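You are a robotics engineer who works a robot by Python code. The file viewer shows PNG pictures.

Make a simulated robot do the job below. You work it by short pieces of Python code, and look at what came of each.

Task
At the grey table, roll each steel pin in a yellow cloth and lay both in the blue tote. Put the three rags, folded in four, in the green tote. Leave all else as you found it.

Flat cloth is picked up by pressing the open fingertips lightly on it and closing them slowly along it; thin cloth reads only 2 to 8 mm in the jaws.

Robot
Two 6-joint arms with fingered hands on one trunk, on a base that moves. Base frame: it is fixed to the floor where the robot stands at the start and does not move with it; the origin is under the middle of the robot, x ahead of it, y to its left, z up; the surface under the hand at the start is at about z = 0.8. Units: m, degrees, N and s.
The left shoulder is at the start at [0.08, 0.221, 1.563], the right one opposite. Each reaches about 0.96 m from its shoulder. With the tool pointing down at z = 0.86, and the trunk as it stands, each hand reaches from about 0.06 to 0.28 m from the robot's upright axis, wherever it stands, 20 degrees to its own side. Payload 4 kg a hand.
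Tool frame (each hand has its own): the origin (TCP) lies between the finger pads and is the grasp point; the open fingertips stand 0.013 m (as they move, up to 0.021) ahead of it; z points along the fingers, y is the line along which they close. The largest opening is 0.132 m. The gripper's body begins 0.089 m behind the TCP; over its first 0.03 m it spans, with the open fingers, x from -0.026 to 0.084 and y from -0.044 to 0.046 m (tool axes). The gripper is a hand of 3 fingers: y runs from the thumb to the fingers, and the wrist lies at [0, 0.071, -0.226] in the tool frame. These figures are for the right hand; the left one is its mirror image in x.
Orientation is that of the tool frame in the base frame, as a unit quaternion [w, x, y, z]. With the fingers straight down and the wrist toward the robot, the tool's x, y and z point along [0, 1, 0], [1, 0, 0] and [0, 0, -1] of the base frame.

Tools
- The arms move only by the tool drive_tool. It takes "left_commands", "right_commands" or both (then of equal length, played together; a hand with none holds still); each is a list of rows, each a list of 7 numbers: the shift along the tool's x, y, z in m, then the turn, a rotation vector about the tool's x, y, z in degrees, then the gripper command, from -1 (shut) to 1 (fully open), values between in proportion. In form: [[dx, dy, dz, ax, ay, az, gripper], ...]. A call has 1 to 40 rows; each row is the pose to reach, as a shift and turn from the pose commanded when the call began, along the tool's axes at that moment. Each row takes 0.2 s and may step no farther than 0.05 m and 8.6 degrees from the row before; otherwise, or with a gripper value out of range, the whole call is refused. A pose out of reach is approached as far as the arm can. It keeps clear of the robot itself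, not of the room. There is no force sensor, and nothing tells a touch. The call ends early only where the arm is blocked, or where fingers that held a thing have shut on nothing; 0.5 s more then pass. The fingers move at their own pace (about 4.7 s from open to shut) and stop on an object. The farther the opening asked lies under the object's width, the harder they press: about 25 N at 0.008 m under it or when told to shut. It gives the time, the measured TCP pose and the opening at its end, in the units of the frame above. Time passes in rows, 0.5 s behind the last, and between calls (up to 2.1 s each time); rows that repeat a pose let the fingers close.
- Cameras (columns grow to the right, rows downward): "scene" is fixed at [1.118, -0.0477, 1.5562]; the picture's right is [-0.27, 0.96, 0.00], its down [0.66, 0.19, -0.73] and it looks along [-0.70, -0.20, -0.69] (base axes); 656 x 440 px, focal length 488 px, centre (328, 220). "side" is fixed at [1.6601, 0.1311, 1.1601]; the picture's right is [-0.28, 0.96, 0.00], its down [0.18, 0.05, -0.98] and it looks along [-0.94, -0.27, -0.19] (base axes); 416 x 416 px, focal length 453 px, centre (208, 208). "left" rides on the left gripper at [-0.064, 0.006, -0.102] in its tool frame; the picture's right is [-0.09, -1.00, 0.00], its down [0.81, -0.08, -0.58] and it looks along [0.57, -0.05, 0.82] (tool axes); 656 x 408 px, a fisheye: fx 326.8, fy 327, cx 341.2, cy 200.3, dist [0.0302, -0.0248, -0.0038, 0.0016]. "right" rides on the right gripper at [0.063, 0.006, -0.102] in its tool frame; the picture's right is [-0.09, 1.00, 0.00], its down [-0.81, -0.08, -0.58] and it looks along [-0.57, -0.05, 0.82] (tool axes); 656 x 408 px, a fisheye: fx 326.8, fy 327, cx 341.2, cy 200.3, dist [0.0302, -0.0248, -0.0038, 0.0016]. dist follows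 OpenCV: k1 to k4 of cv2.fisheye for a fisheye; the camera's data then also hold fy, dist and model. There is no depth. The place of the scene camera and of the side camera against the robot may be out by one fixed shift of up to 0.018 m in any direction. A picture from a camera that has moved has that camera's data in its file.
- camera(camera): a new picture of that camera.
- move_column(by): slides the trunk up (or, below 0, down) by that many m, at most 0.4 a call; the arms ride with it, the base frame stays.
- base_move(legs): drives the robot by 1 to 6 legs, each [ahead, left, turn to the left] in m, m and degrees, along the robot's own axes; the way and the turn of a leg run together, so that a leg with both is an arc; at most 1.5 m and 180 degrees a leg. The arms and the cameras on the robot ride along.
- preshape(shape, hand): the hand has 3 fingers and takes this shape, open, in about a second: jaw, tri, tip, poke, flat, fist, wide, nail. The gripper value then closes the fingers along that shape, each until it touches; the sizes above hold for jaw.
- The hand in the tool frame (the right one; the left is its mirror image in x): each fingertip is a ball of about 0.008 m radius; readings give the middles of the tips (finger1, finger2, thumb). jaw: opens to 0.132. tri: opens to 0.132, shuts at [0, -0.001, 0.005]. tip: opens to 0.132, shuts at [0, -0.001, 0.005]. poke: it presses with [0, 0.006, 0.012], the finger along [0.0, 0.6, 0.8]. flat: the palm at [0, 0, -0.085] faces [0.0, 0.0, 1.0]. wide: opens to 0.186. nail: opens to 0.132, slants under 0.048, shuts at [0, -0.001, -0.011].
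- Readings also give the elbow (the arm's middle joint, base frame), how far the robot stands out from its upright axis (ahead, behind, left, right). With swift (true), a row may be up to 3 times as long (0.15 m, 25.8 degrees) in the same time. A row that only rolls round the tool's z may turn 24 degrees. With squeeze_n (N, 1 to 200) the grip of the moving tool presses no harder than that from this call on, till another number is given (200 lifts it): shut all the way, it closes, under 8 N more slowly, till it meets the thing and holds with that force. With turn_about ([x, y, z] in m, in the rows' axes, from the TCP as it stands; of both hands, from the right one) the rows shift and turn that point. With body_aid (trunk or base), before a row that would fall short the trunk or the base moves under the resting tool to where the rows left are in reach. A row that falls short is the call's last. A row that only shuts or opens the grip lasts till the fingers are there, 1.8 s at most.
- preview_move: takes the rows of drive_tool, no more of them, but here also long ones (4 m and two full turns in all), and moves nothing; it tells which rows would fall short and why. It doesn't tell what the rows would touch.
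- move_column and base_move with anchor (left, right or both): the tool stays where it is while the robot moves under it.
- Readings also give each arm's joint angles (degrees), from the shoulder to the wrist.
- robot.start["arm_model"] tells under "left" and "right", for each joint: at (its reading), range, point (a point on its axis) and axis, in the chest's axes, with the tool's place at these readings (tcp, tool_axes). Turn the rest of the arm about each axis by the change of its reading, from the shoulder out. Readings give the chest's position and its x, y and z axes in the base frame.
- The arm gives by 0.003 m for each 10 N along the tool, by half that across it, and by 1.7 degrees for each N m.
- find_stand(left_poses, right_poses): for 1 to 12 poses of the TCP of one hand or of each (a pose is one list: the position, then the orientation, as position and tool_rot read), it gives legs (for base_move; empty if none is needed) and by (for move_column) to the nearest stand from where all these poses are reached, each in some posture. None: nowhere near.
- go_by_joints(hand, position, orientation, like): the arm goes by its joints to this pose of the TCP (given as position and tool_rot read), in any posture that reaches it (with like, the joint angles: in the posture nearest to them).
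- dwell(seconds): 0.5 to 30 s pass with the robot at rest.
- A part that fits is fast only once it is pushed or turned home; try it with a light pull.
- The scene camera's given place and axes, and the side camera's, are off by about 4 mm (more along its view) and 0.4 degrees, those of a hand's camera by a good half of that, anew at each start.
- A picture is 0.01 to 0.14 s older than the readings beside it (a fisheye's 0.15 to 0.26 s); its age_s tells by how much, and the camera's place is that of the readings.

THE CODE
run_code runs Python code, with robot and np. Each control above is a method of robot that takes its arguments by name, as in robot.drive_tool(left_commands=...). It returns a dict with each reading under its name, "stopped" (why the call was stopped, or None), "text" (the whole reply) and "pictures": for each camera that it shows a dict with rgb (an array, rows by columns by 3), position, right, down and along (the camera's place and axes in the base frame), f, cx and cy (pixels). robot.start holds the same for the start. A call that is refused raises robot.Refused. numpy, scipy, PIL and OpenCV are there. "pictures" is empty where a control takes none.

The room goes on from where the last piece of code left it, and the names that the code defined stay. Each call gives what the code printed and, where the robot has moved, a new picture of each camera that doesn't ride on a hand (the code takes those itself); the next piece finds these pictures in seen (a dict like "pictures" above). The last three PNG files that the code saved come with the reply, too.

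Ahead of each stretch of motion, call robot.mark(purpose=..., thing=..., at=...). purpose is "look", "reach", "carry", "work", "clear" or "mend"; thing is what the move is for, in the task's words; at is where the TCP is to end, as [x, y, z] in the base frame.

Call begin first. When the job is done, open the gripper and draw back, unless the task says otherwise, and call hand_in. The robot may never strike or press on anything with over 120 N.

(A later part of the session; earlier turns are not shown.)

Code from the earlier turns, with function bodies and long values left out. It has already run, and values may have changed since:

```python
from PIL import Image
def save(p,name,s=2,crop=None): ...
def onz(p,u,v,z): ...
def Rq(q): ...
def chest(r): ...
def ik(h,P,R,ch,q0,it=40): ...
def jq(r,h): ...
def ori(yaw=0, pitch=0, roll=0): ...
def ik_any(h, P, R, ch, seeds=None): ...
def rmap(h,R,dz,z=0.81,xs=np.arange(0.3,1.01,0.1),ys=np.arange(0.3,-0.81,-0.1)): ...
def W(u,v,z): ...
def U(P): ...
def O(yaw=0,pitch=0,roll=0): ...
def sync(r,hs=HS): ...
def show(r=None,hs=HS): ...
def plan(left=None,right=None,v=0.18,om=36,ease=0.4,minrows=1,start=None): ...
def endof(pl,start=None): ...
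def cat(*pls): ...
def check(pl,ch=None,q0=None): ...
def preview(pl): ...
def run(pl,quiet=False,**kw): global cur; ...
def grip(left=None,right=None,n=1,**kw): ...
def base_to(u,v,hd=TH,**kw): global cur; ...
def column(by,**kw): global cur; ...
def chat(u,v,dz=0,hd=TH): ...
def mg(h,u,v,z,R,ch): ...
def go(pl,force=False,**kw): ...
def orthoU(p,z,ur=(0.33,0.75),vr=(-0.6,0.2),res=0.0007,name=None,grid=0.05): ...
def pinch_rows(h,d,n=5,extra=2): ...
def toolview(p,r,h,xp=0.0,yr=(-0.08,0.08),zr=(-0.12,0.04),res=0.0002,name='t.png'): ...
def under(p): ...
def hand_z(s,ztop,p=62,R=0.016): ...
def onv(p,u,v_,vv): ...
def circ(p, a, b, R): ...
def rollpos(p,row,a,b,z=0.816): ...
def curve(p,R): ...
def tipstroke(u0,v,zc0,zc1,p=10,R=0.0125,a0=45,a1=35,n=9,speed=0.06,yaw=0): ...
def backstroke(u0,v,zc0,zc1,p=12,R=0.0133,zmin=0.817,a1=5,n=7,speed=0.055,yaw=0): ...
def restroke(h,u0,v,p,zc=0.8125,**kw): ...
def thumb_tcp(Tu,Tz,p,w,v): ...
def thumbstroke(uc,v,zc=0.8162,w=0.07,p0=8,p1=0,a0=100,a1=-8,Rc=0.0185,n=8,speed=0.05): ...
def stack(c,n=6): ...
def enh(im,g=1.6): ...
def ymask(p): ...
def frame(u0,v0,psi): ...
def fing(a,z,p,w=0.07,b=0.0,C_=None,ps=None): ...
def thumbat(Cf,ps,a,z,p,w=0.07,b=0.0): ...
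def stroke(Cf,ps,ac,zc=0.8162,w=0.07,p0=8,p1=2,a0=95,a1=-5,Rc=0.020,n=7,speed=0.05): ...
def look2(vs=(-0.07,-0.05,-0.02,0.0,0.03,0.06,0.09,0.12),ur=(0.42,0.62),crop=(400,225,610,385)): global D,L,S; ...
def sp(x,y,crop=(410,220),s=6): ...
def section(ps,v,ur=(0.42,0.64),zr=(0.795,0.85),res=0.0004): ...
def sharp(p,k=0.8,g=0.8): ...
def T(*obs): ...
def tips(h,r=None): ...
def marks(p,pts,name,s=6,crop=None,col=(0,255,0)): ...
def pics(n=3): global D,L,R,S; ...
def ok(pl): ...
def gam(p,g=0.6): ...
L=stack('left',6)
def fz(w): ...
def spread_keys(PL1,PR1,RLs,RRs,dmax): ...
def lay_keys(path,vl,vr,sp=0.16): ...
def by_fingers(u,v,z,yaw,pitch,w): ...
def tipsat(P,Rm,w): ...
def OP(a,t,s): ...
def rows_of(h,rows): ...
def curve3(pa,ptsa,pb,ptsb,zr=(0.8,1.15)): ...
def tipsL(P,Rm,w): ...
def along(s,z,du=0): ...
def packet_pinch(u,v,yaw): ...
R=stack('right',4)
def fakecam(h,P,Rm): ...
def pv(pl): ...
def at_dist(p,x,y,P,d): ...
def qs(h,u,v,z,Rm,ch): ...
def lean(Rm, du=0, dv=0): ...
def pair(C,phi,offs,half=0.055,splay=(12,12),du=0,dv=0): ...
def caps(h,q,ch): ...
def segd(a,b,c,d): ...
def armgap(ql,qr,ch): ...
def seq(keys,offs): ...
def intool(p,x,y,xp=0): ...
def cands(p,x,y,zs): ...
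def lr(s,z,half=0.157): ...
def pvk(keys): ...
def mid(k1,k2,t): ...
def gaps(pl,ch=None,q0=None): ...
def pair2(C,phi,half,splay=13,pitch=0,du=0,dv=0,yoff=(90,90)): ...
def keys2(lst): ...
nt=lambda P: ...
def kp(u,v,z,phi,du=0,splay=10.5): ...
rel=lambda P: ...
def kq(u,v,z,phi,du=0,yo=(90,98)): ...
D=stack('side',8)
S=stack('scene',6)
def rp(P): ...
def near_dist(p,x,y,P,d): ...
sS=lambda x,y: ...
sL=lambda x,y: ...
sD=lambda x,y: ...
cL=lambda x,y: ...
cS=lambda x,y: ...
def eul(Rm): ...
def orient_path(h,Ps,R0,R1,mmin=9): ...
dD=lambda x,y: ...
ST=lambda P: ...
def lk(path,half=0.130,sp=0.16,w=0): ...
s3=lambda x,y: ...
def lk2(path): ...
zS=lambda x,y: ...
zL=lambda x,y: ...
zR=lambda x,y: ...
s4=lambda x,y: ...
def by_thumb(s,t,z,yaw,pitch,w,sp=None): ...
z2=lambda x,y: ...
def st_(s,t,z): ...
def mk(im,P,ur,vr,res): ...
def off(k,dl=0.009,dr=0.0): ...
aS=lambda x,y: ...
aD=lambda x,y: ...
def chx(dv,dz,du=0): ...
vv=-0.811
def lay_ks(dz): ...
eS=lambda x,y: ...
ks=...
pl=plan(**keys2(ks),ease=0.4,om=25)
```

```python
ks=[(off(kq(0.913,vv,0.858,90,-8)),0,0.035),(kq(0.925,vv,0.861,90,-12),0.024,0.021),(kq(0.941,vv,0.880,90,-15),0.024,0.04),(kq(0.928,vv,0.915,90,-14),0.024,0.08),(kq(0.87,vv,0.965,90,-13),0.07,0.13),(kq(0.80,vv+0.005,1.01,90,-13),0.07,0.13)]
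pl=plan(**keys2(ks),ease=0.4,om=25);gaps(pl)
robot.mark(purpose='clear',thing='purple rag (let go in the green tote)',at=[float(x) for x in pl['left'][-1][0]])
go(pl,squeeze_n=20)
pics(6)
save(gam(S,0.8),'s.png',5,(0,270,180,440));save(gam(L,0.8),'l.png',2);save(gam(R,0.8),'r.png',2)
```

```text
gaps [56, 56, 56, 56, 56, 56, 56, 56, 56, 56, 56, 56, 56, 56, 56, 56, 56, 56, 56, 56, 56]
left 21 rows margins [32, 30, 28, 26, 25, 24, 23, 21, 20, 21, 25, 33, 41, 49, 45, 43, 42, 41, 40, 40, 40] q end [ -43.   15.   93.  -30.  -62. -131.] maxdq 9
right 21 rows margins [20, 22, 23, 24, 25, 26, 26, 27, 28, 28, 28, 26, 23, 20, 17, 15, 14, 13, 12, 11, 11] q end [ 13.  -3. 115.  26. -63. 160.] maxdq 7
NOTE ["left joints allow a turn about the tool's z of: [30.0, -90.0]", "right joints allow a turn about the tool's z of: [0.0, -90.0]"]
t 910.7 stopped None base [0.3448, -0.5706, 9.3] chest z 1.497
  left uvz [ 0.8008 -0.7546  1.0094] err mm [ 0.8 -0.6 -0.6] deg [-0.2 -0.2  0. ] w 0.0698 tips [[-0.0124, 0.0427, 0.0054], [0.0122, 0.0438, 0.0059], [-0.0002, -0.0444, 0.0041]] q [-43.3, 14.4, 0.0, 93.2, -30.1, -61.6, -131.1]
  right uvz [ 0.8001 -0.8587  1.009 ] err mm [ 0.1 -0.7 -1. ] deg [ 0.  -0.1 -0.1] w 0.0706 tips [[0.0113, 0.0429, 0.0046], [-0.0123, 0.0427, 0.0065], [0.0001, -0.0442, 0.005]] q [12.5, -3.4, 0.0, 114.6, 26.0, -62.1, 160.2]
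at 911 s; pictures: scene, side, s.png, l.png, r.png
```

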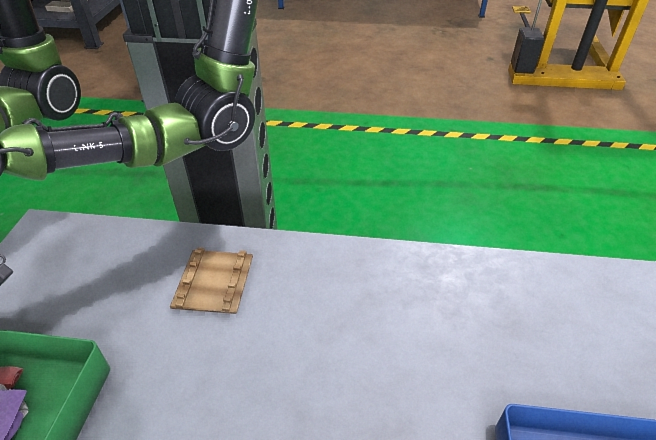

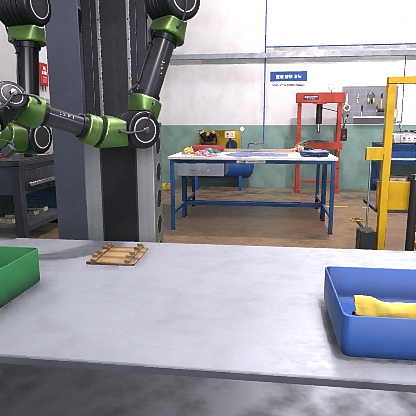

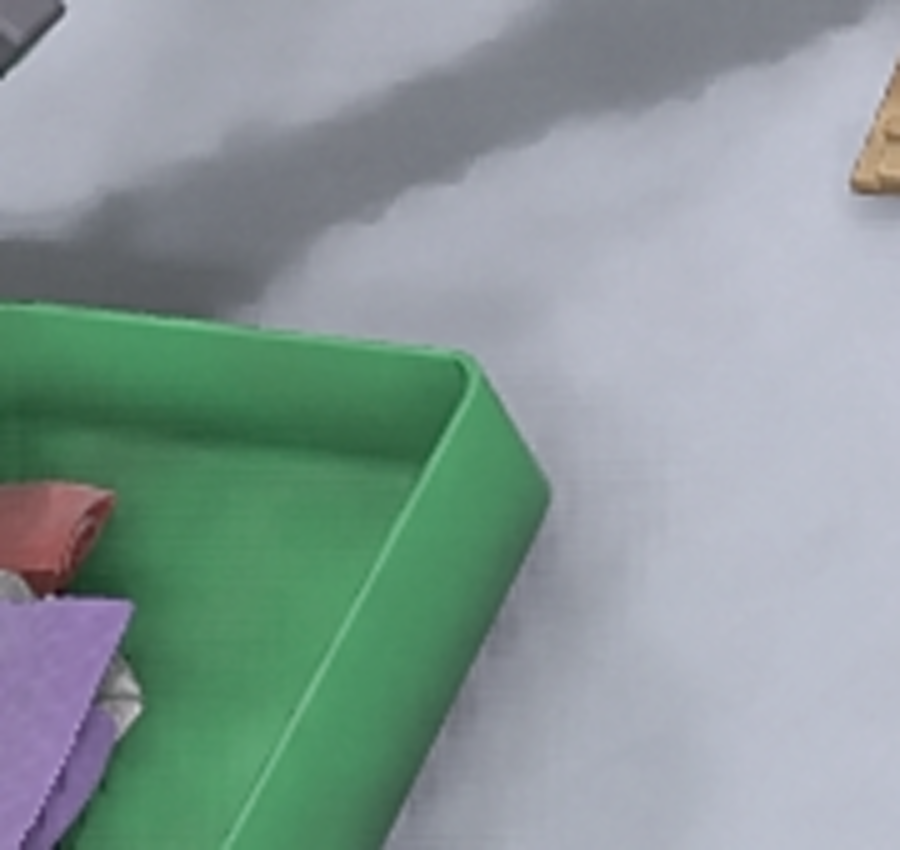

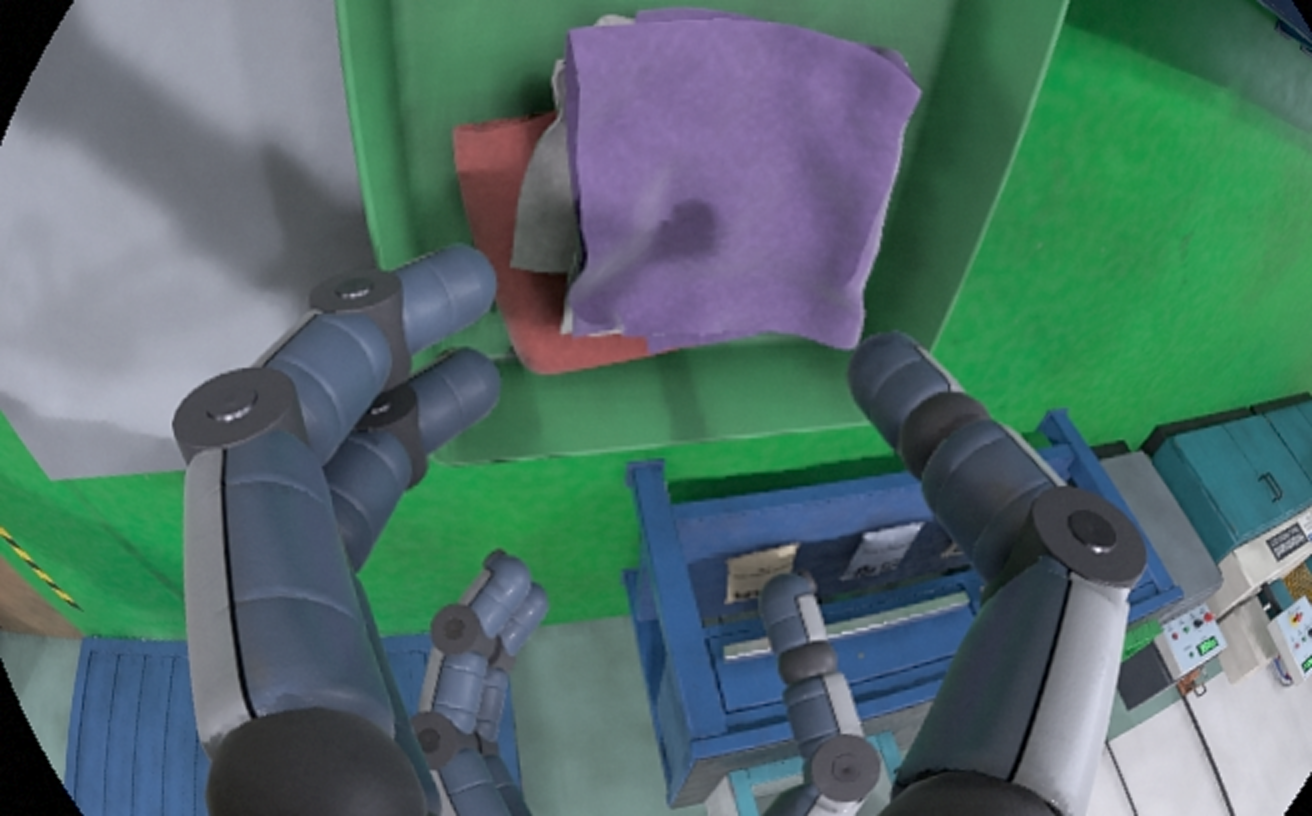

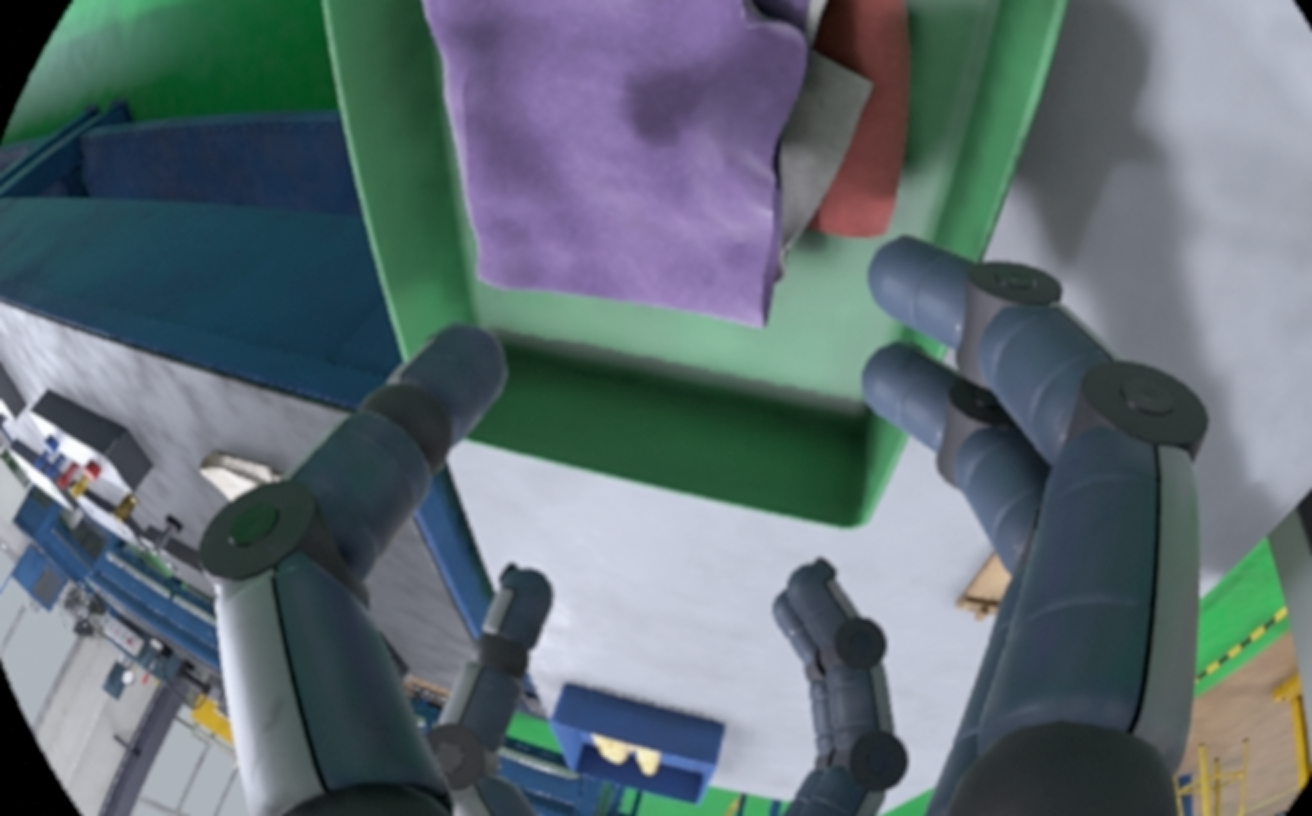

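```python
pics(10)
save(gam(L,0.7),'l.png',5,(210,0,480,205));save(gam(R,0.7),'r.png',5,(200,0,480,180))
ims=[orthoU(p,0.83,(0.69,1.0),(-0.96,-0.62),0.0005) for p in (L,R)];Image.fromarray(np.hstack(ims)).save('o.png')
for nm,a,b in [('purple nearL',(568,32),(766,325)),('purple farL',(921,93),(480,280)),('white corner',(513,268),(872,84)),('red nearL',(455,128),(885,234))]:
    print(nm,end=' ');T((L,*sL(*a)),(R,*sL(*b)))
```

```text
purple nearL [ 0.7927 -0.737   0.8379] [0.0003 0.0003]
purple farL [ 0.9387 -0.7484  0.857 ] [0.0001 0.0001]
white corner [ 0.7658 -0.8603  0.8175] [0.0005 0.0005]
red nearL [ 0.744  -0.7859  0.8108] [0. 0.]
at 911 s; pictures: l.png, r.png, o.png
```

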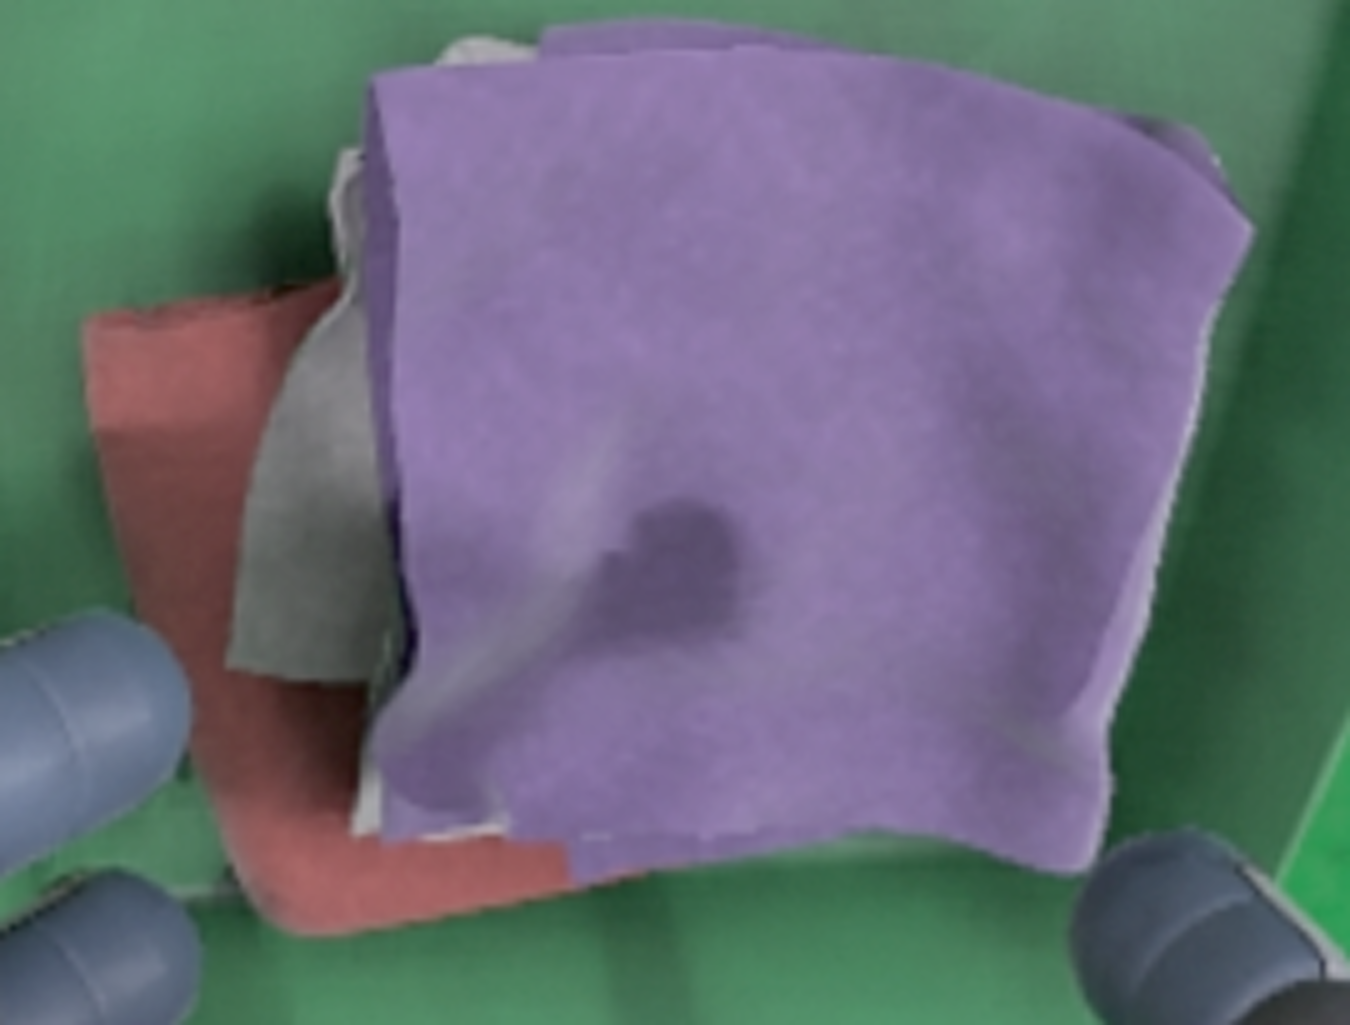

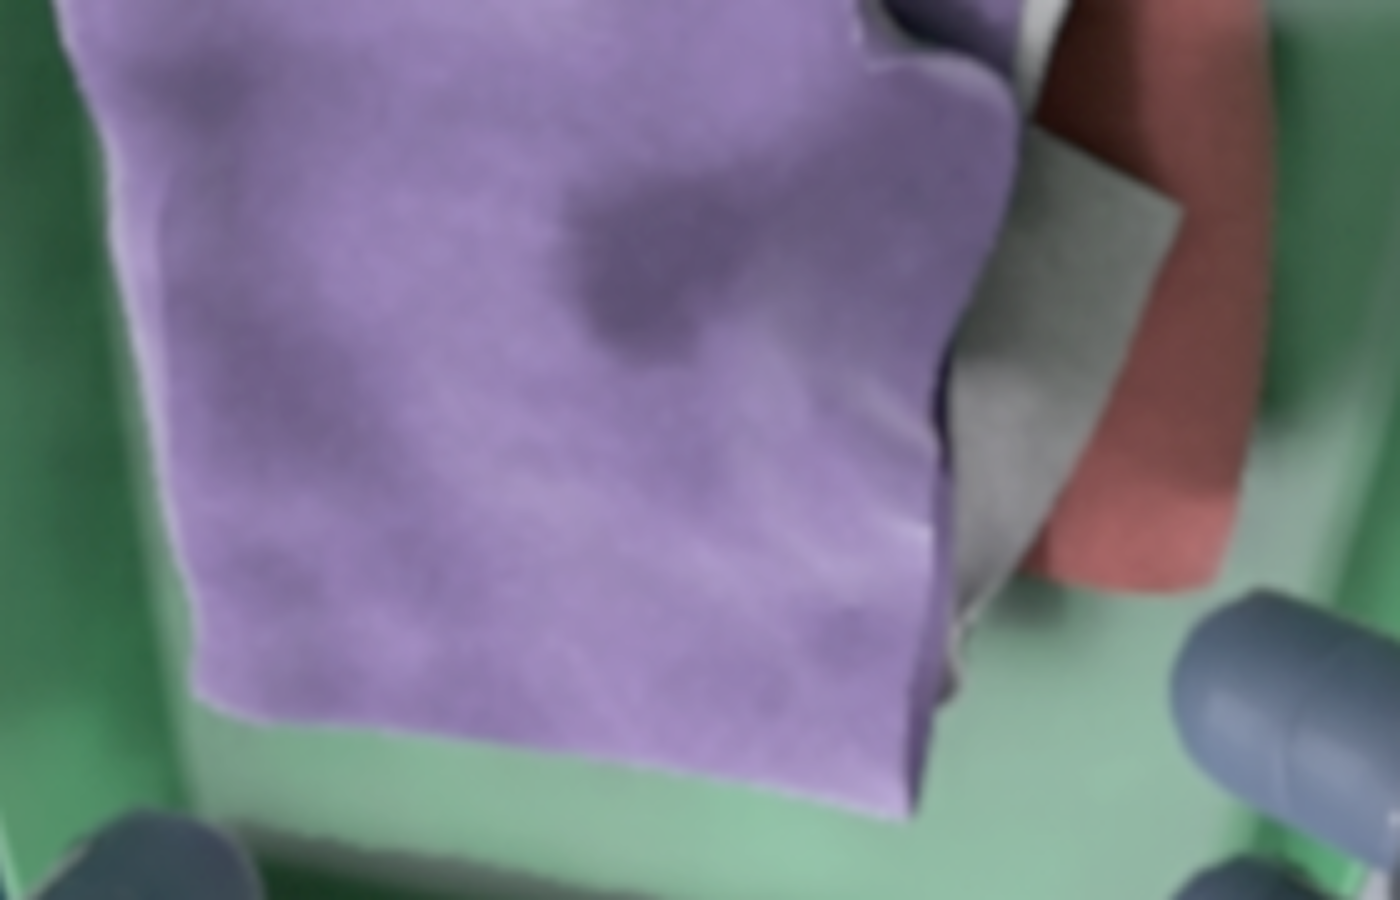

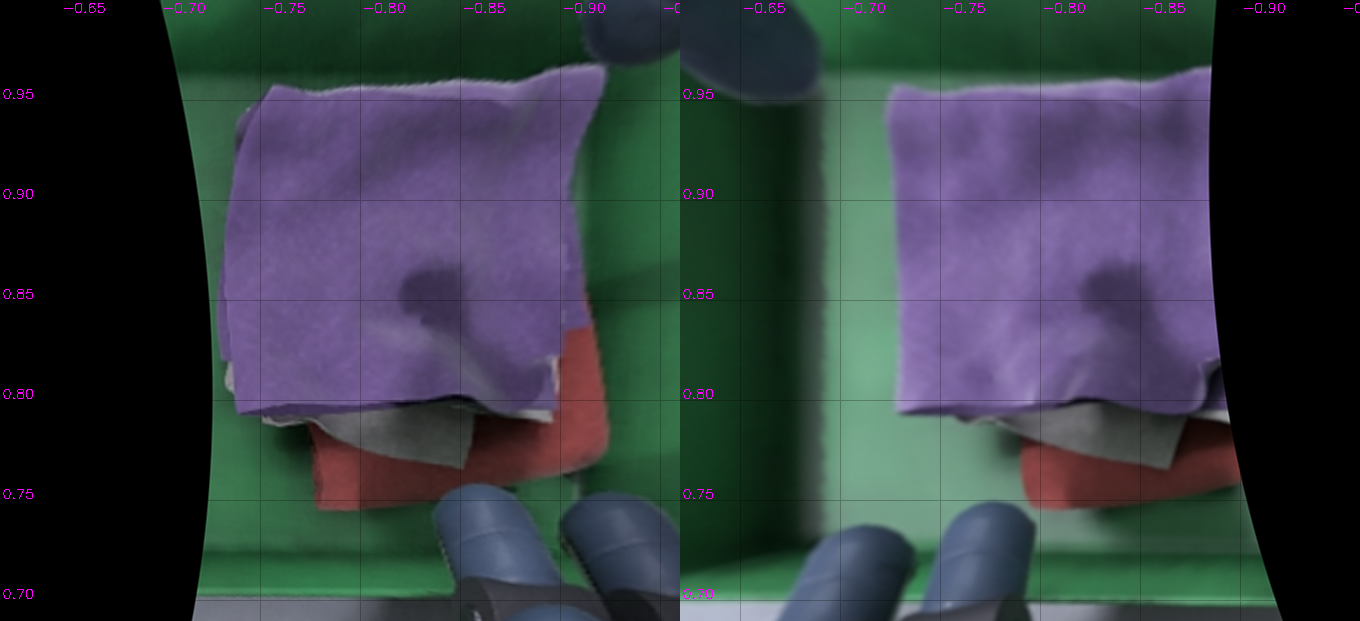

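```python
pl=plan(**keys2([(kq(0.725,vv+0.008,1.06,90,-15),0.132,0.05)]),ease=0.5);gaps(pl)
robot.mark(purpose='clear',thing='green tote (hands clear at the end)',at=[float(x) for x in pl['left'][-1][0]])
go(pl)
pics(6)
S0=robot.start['pictures']['scene']['rgb'];D0=robot.start['pictures']['side']['rgb']
Image.fromarray(np.vstack([np.hstack([S0[:416],D0]),np.hstack([S['rgb'][:416],D['rgb']])])).resize((1608,1248)).save('c.png')
save(gam(R,0.8),'r.png',2);save(gam(L,0.8),'l.png',2)
```

```text
gaps [56, 56, 56, 56, 56, 56, 56, 56, 56, 56, 56, 56]
left 12 rows margins [40, 40, 40, 40, 40, 40, 40, 41, 40, 38, 37, 37] q end [ -51.    8.  110.  -34.  -73. -131.] maxdq 2
right 12 rows margins [11, 11, 11, 11, 11, 11, 11, 11, 11, 11, 11, 11] q end [ 16. -13. 132.  28. -69. 161.] maxdq 2
NOTE ["left joints allow a turn about the tool's z of: [30.0, -70.0]", "right joints allow a turn about the tool's z of: [0.0, -80.0]"]
t 913.6 stopped None base [0.3448, -0.5706, 9.3] chest z 1.497
  left uvz [ 0.7253 -0.7512  1.0597] err mm [ 0.3 -0.2 -0.3] deg [-0.   0.3  0.1] w 0.1314 tips [[-0.0118, 0.0742, 0.0046], [0.012, 0.0737, 0.0055], [0.0, -0.0748, 0.0027]] q [-50.6, 8.0, 0.0, 109.7, -34.2, -72.9, -130.7]
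  right uvz [ 0.7249 -0.8557  1.0592] err mm [-0.1 -0.7 -0.8] deg [-0.1 -0.1 -0. ] w 0.131 tips [[0.0125, 0.0743, 0.0049], [-0.0114, 0.0744, 0.0049], [0.0003, -0.0752, 0.0042]] q [15.4, -13.4, 0.0, 132.1, 27.3, -68.2, 160.6]
at 914 s; pictures: scene, side, c.png, r.png, l.png
```

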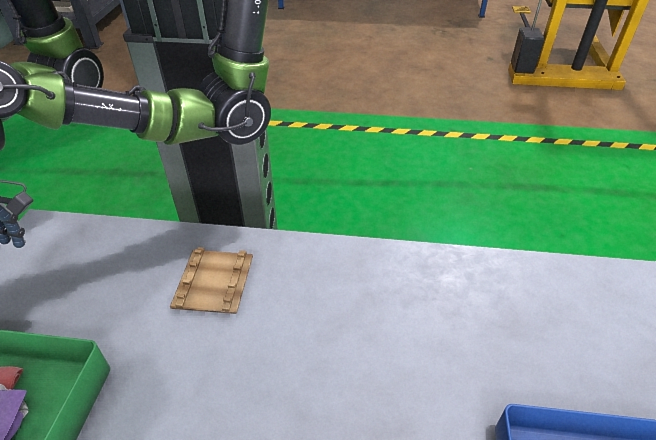

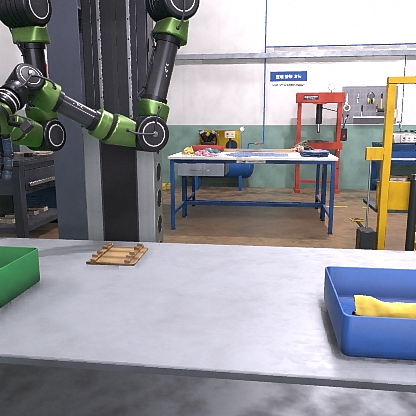

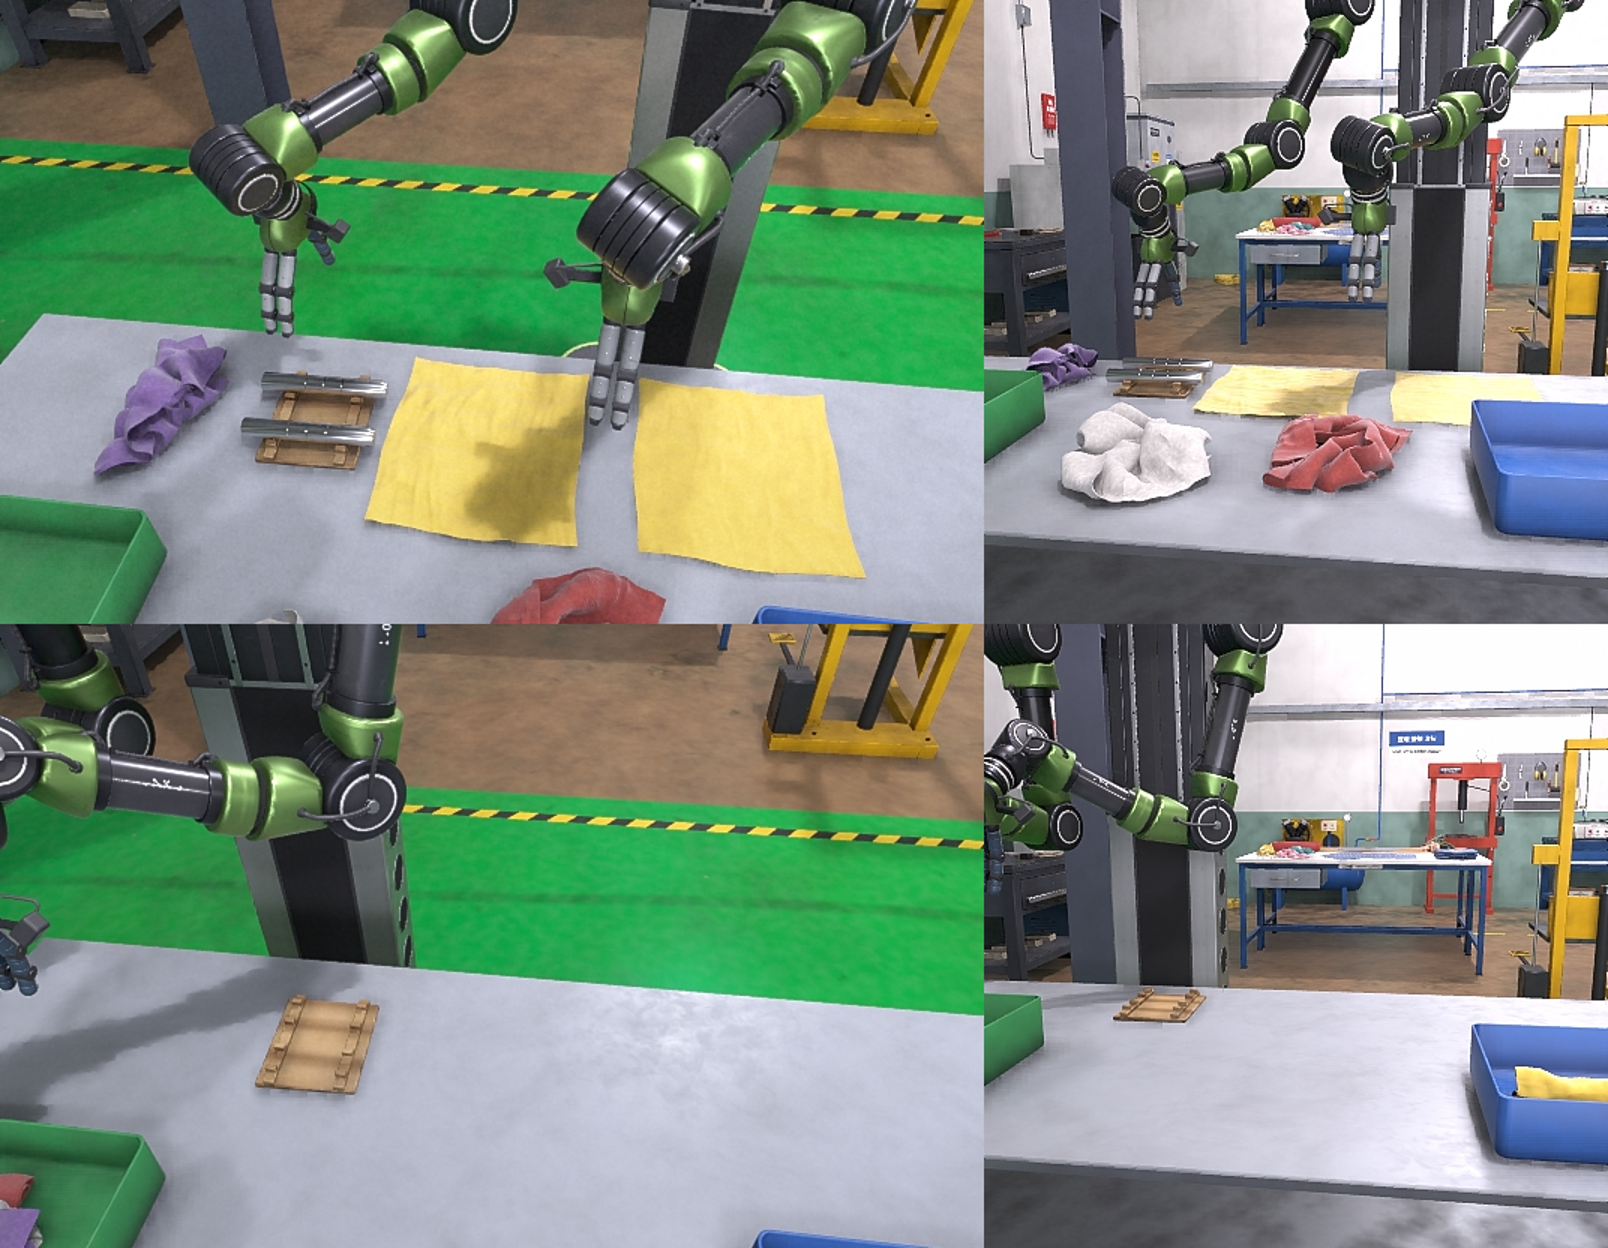

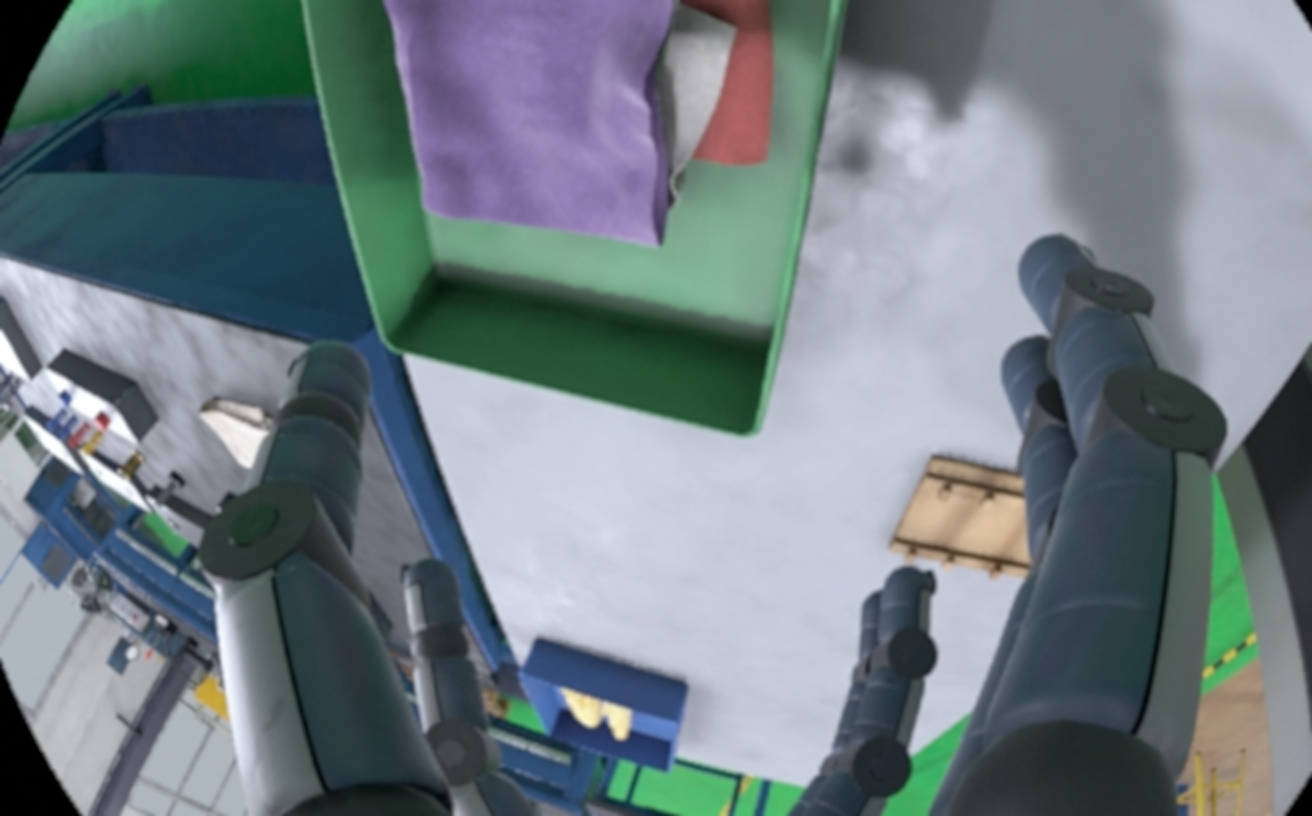

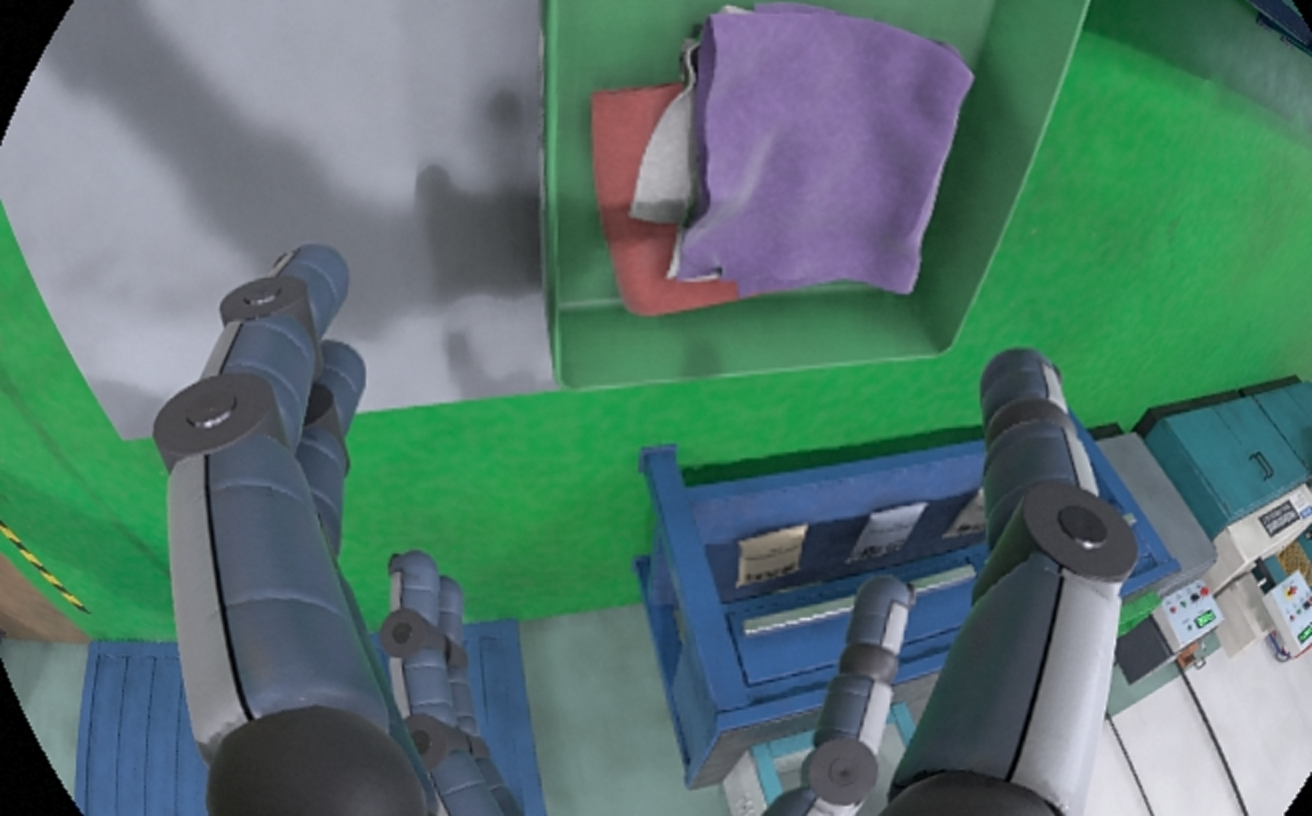

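Request:
hand_in()

```text
Handed in.
```

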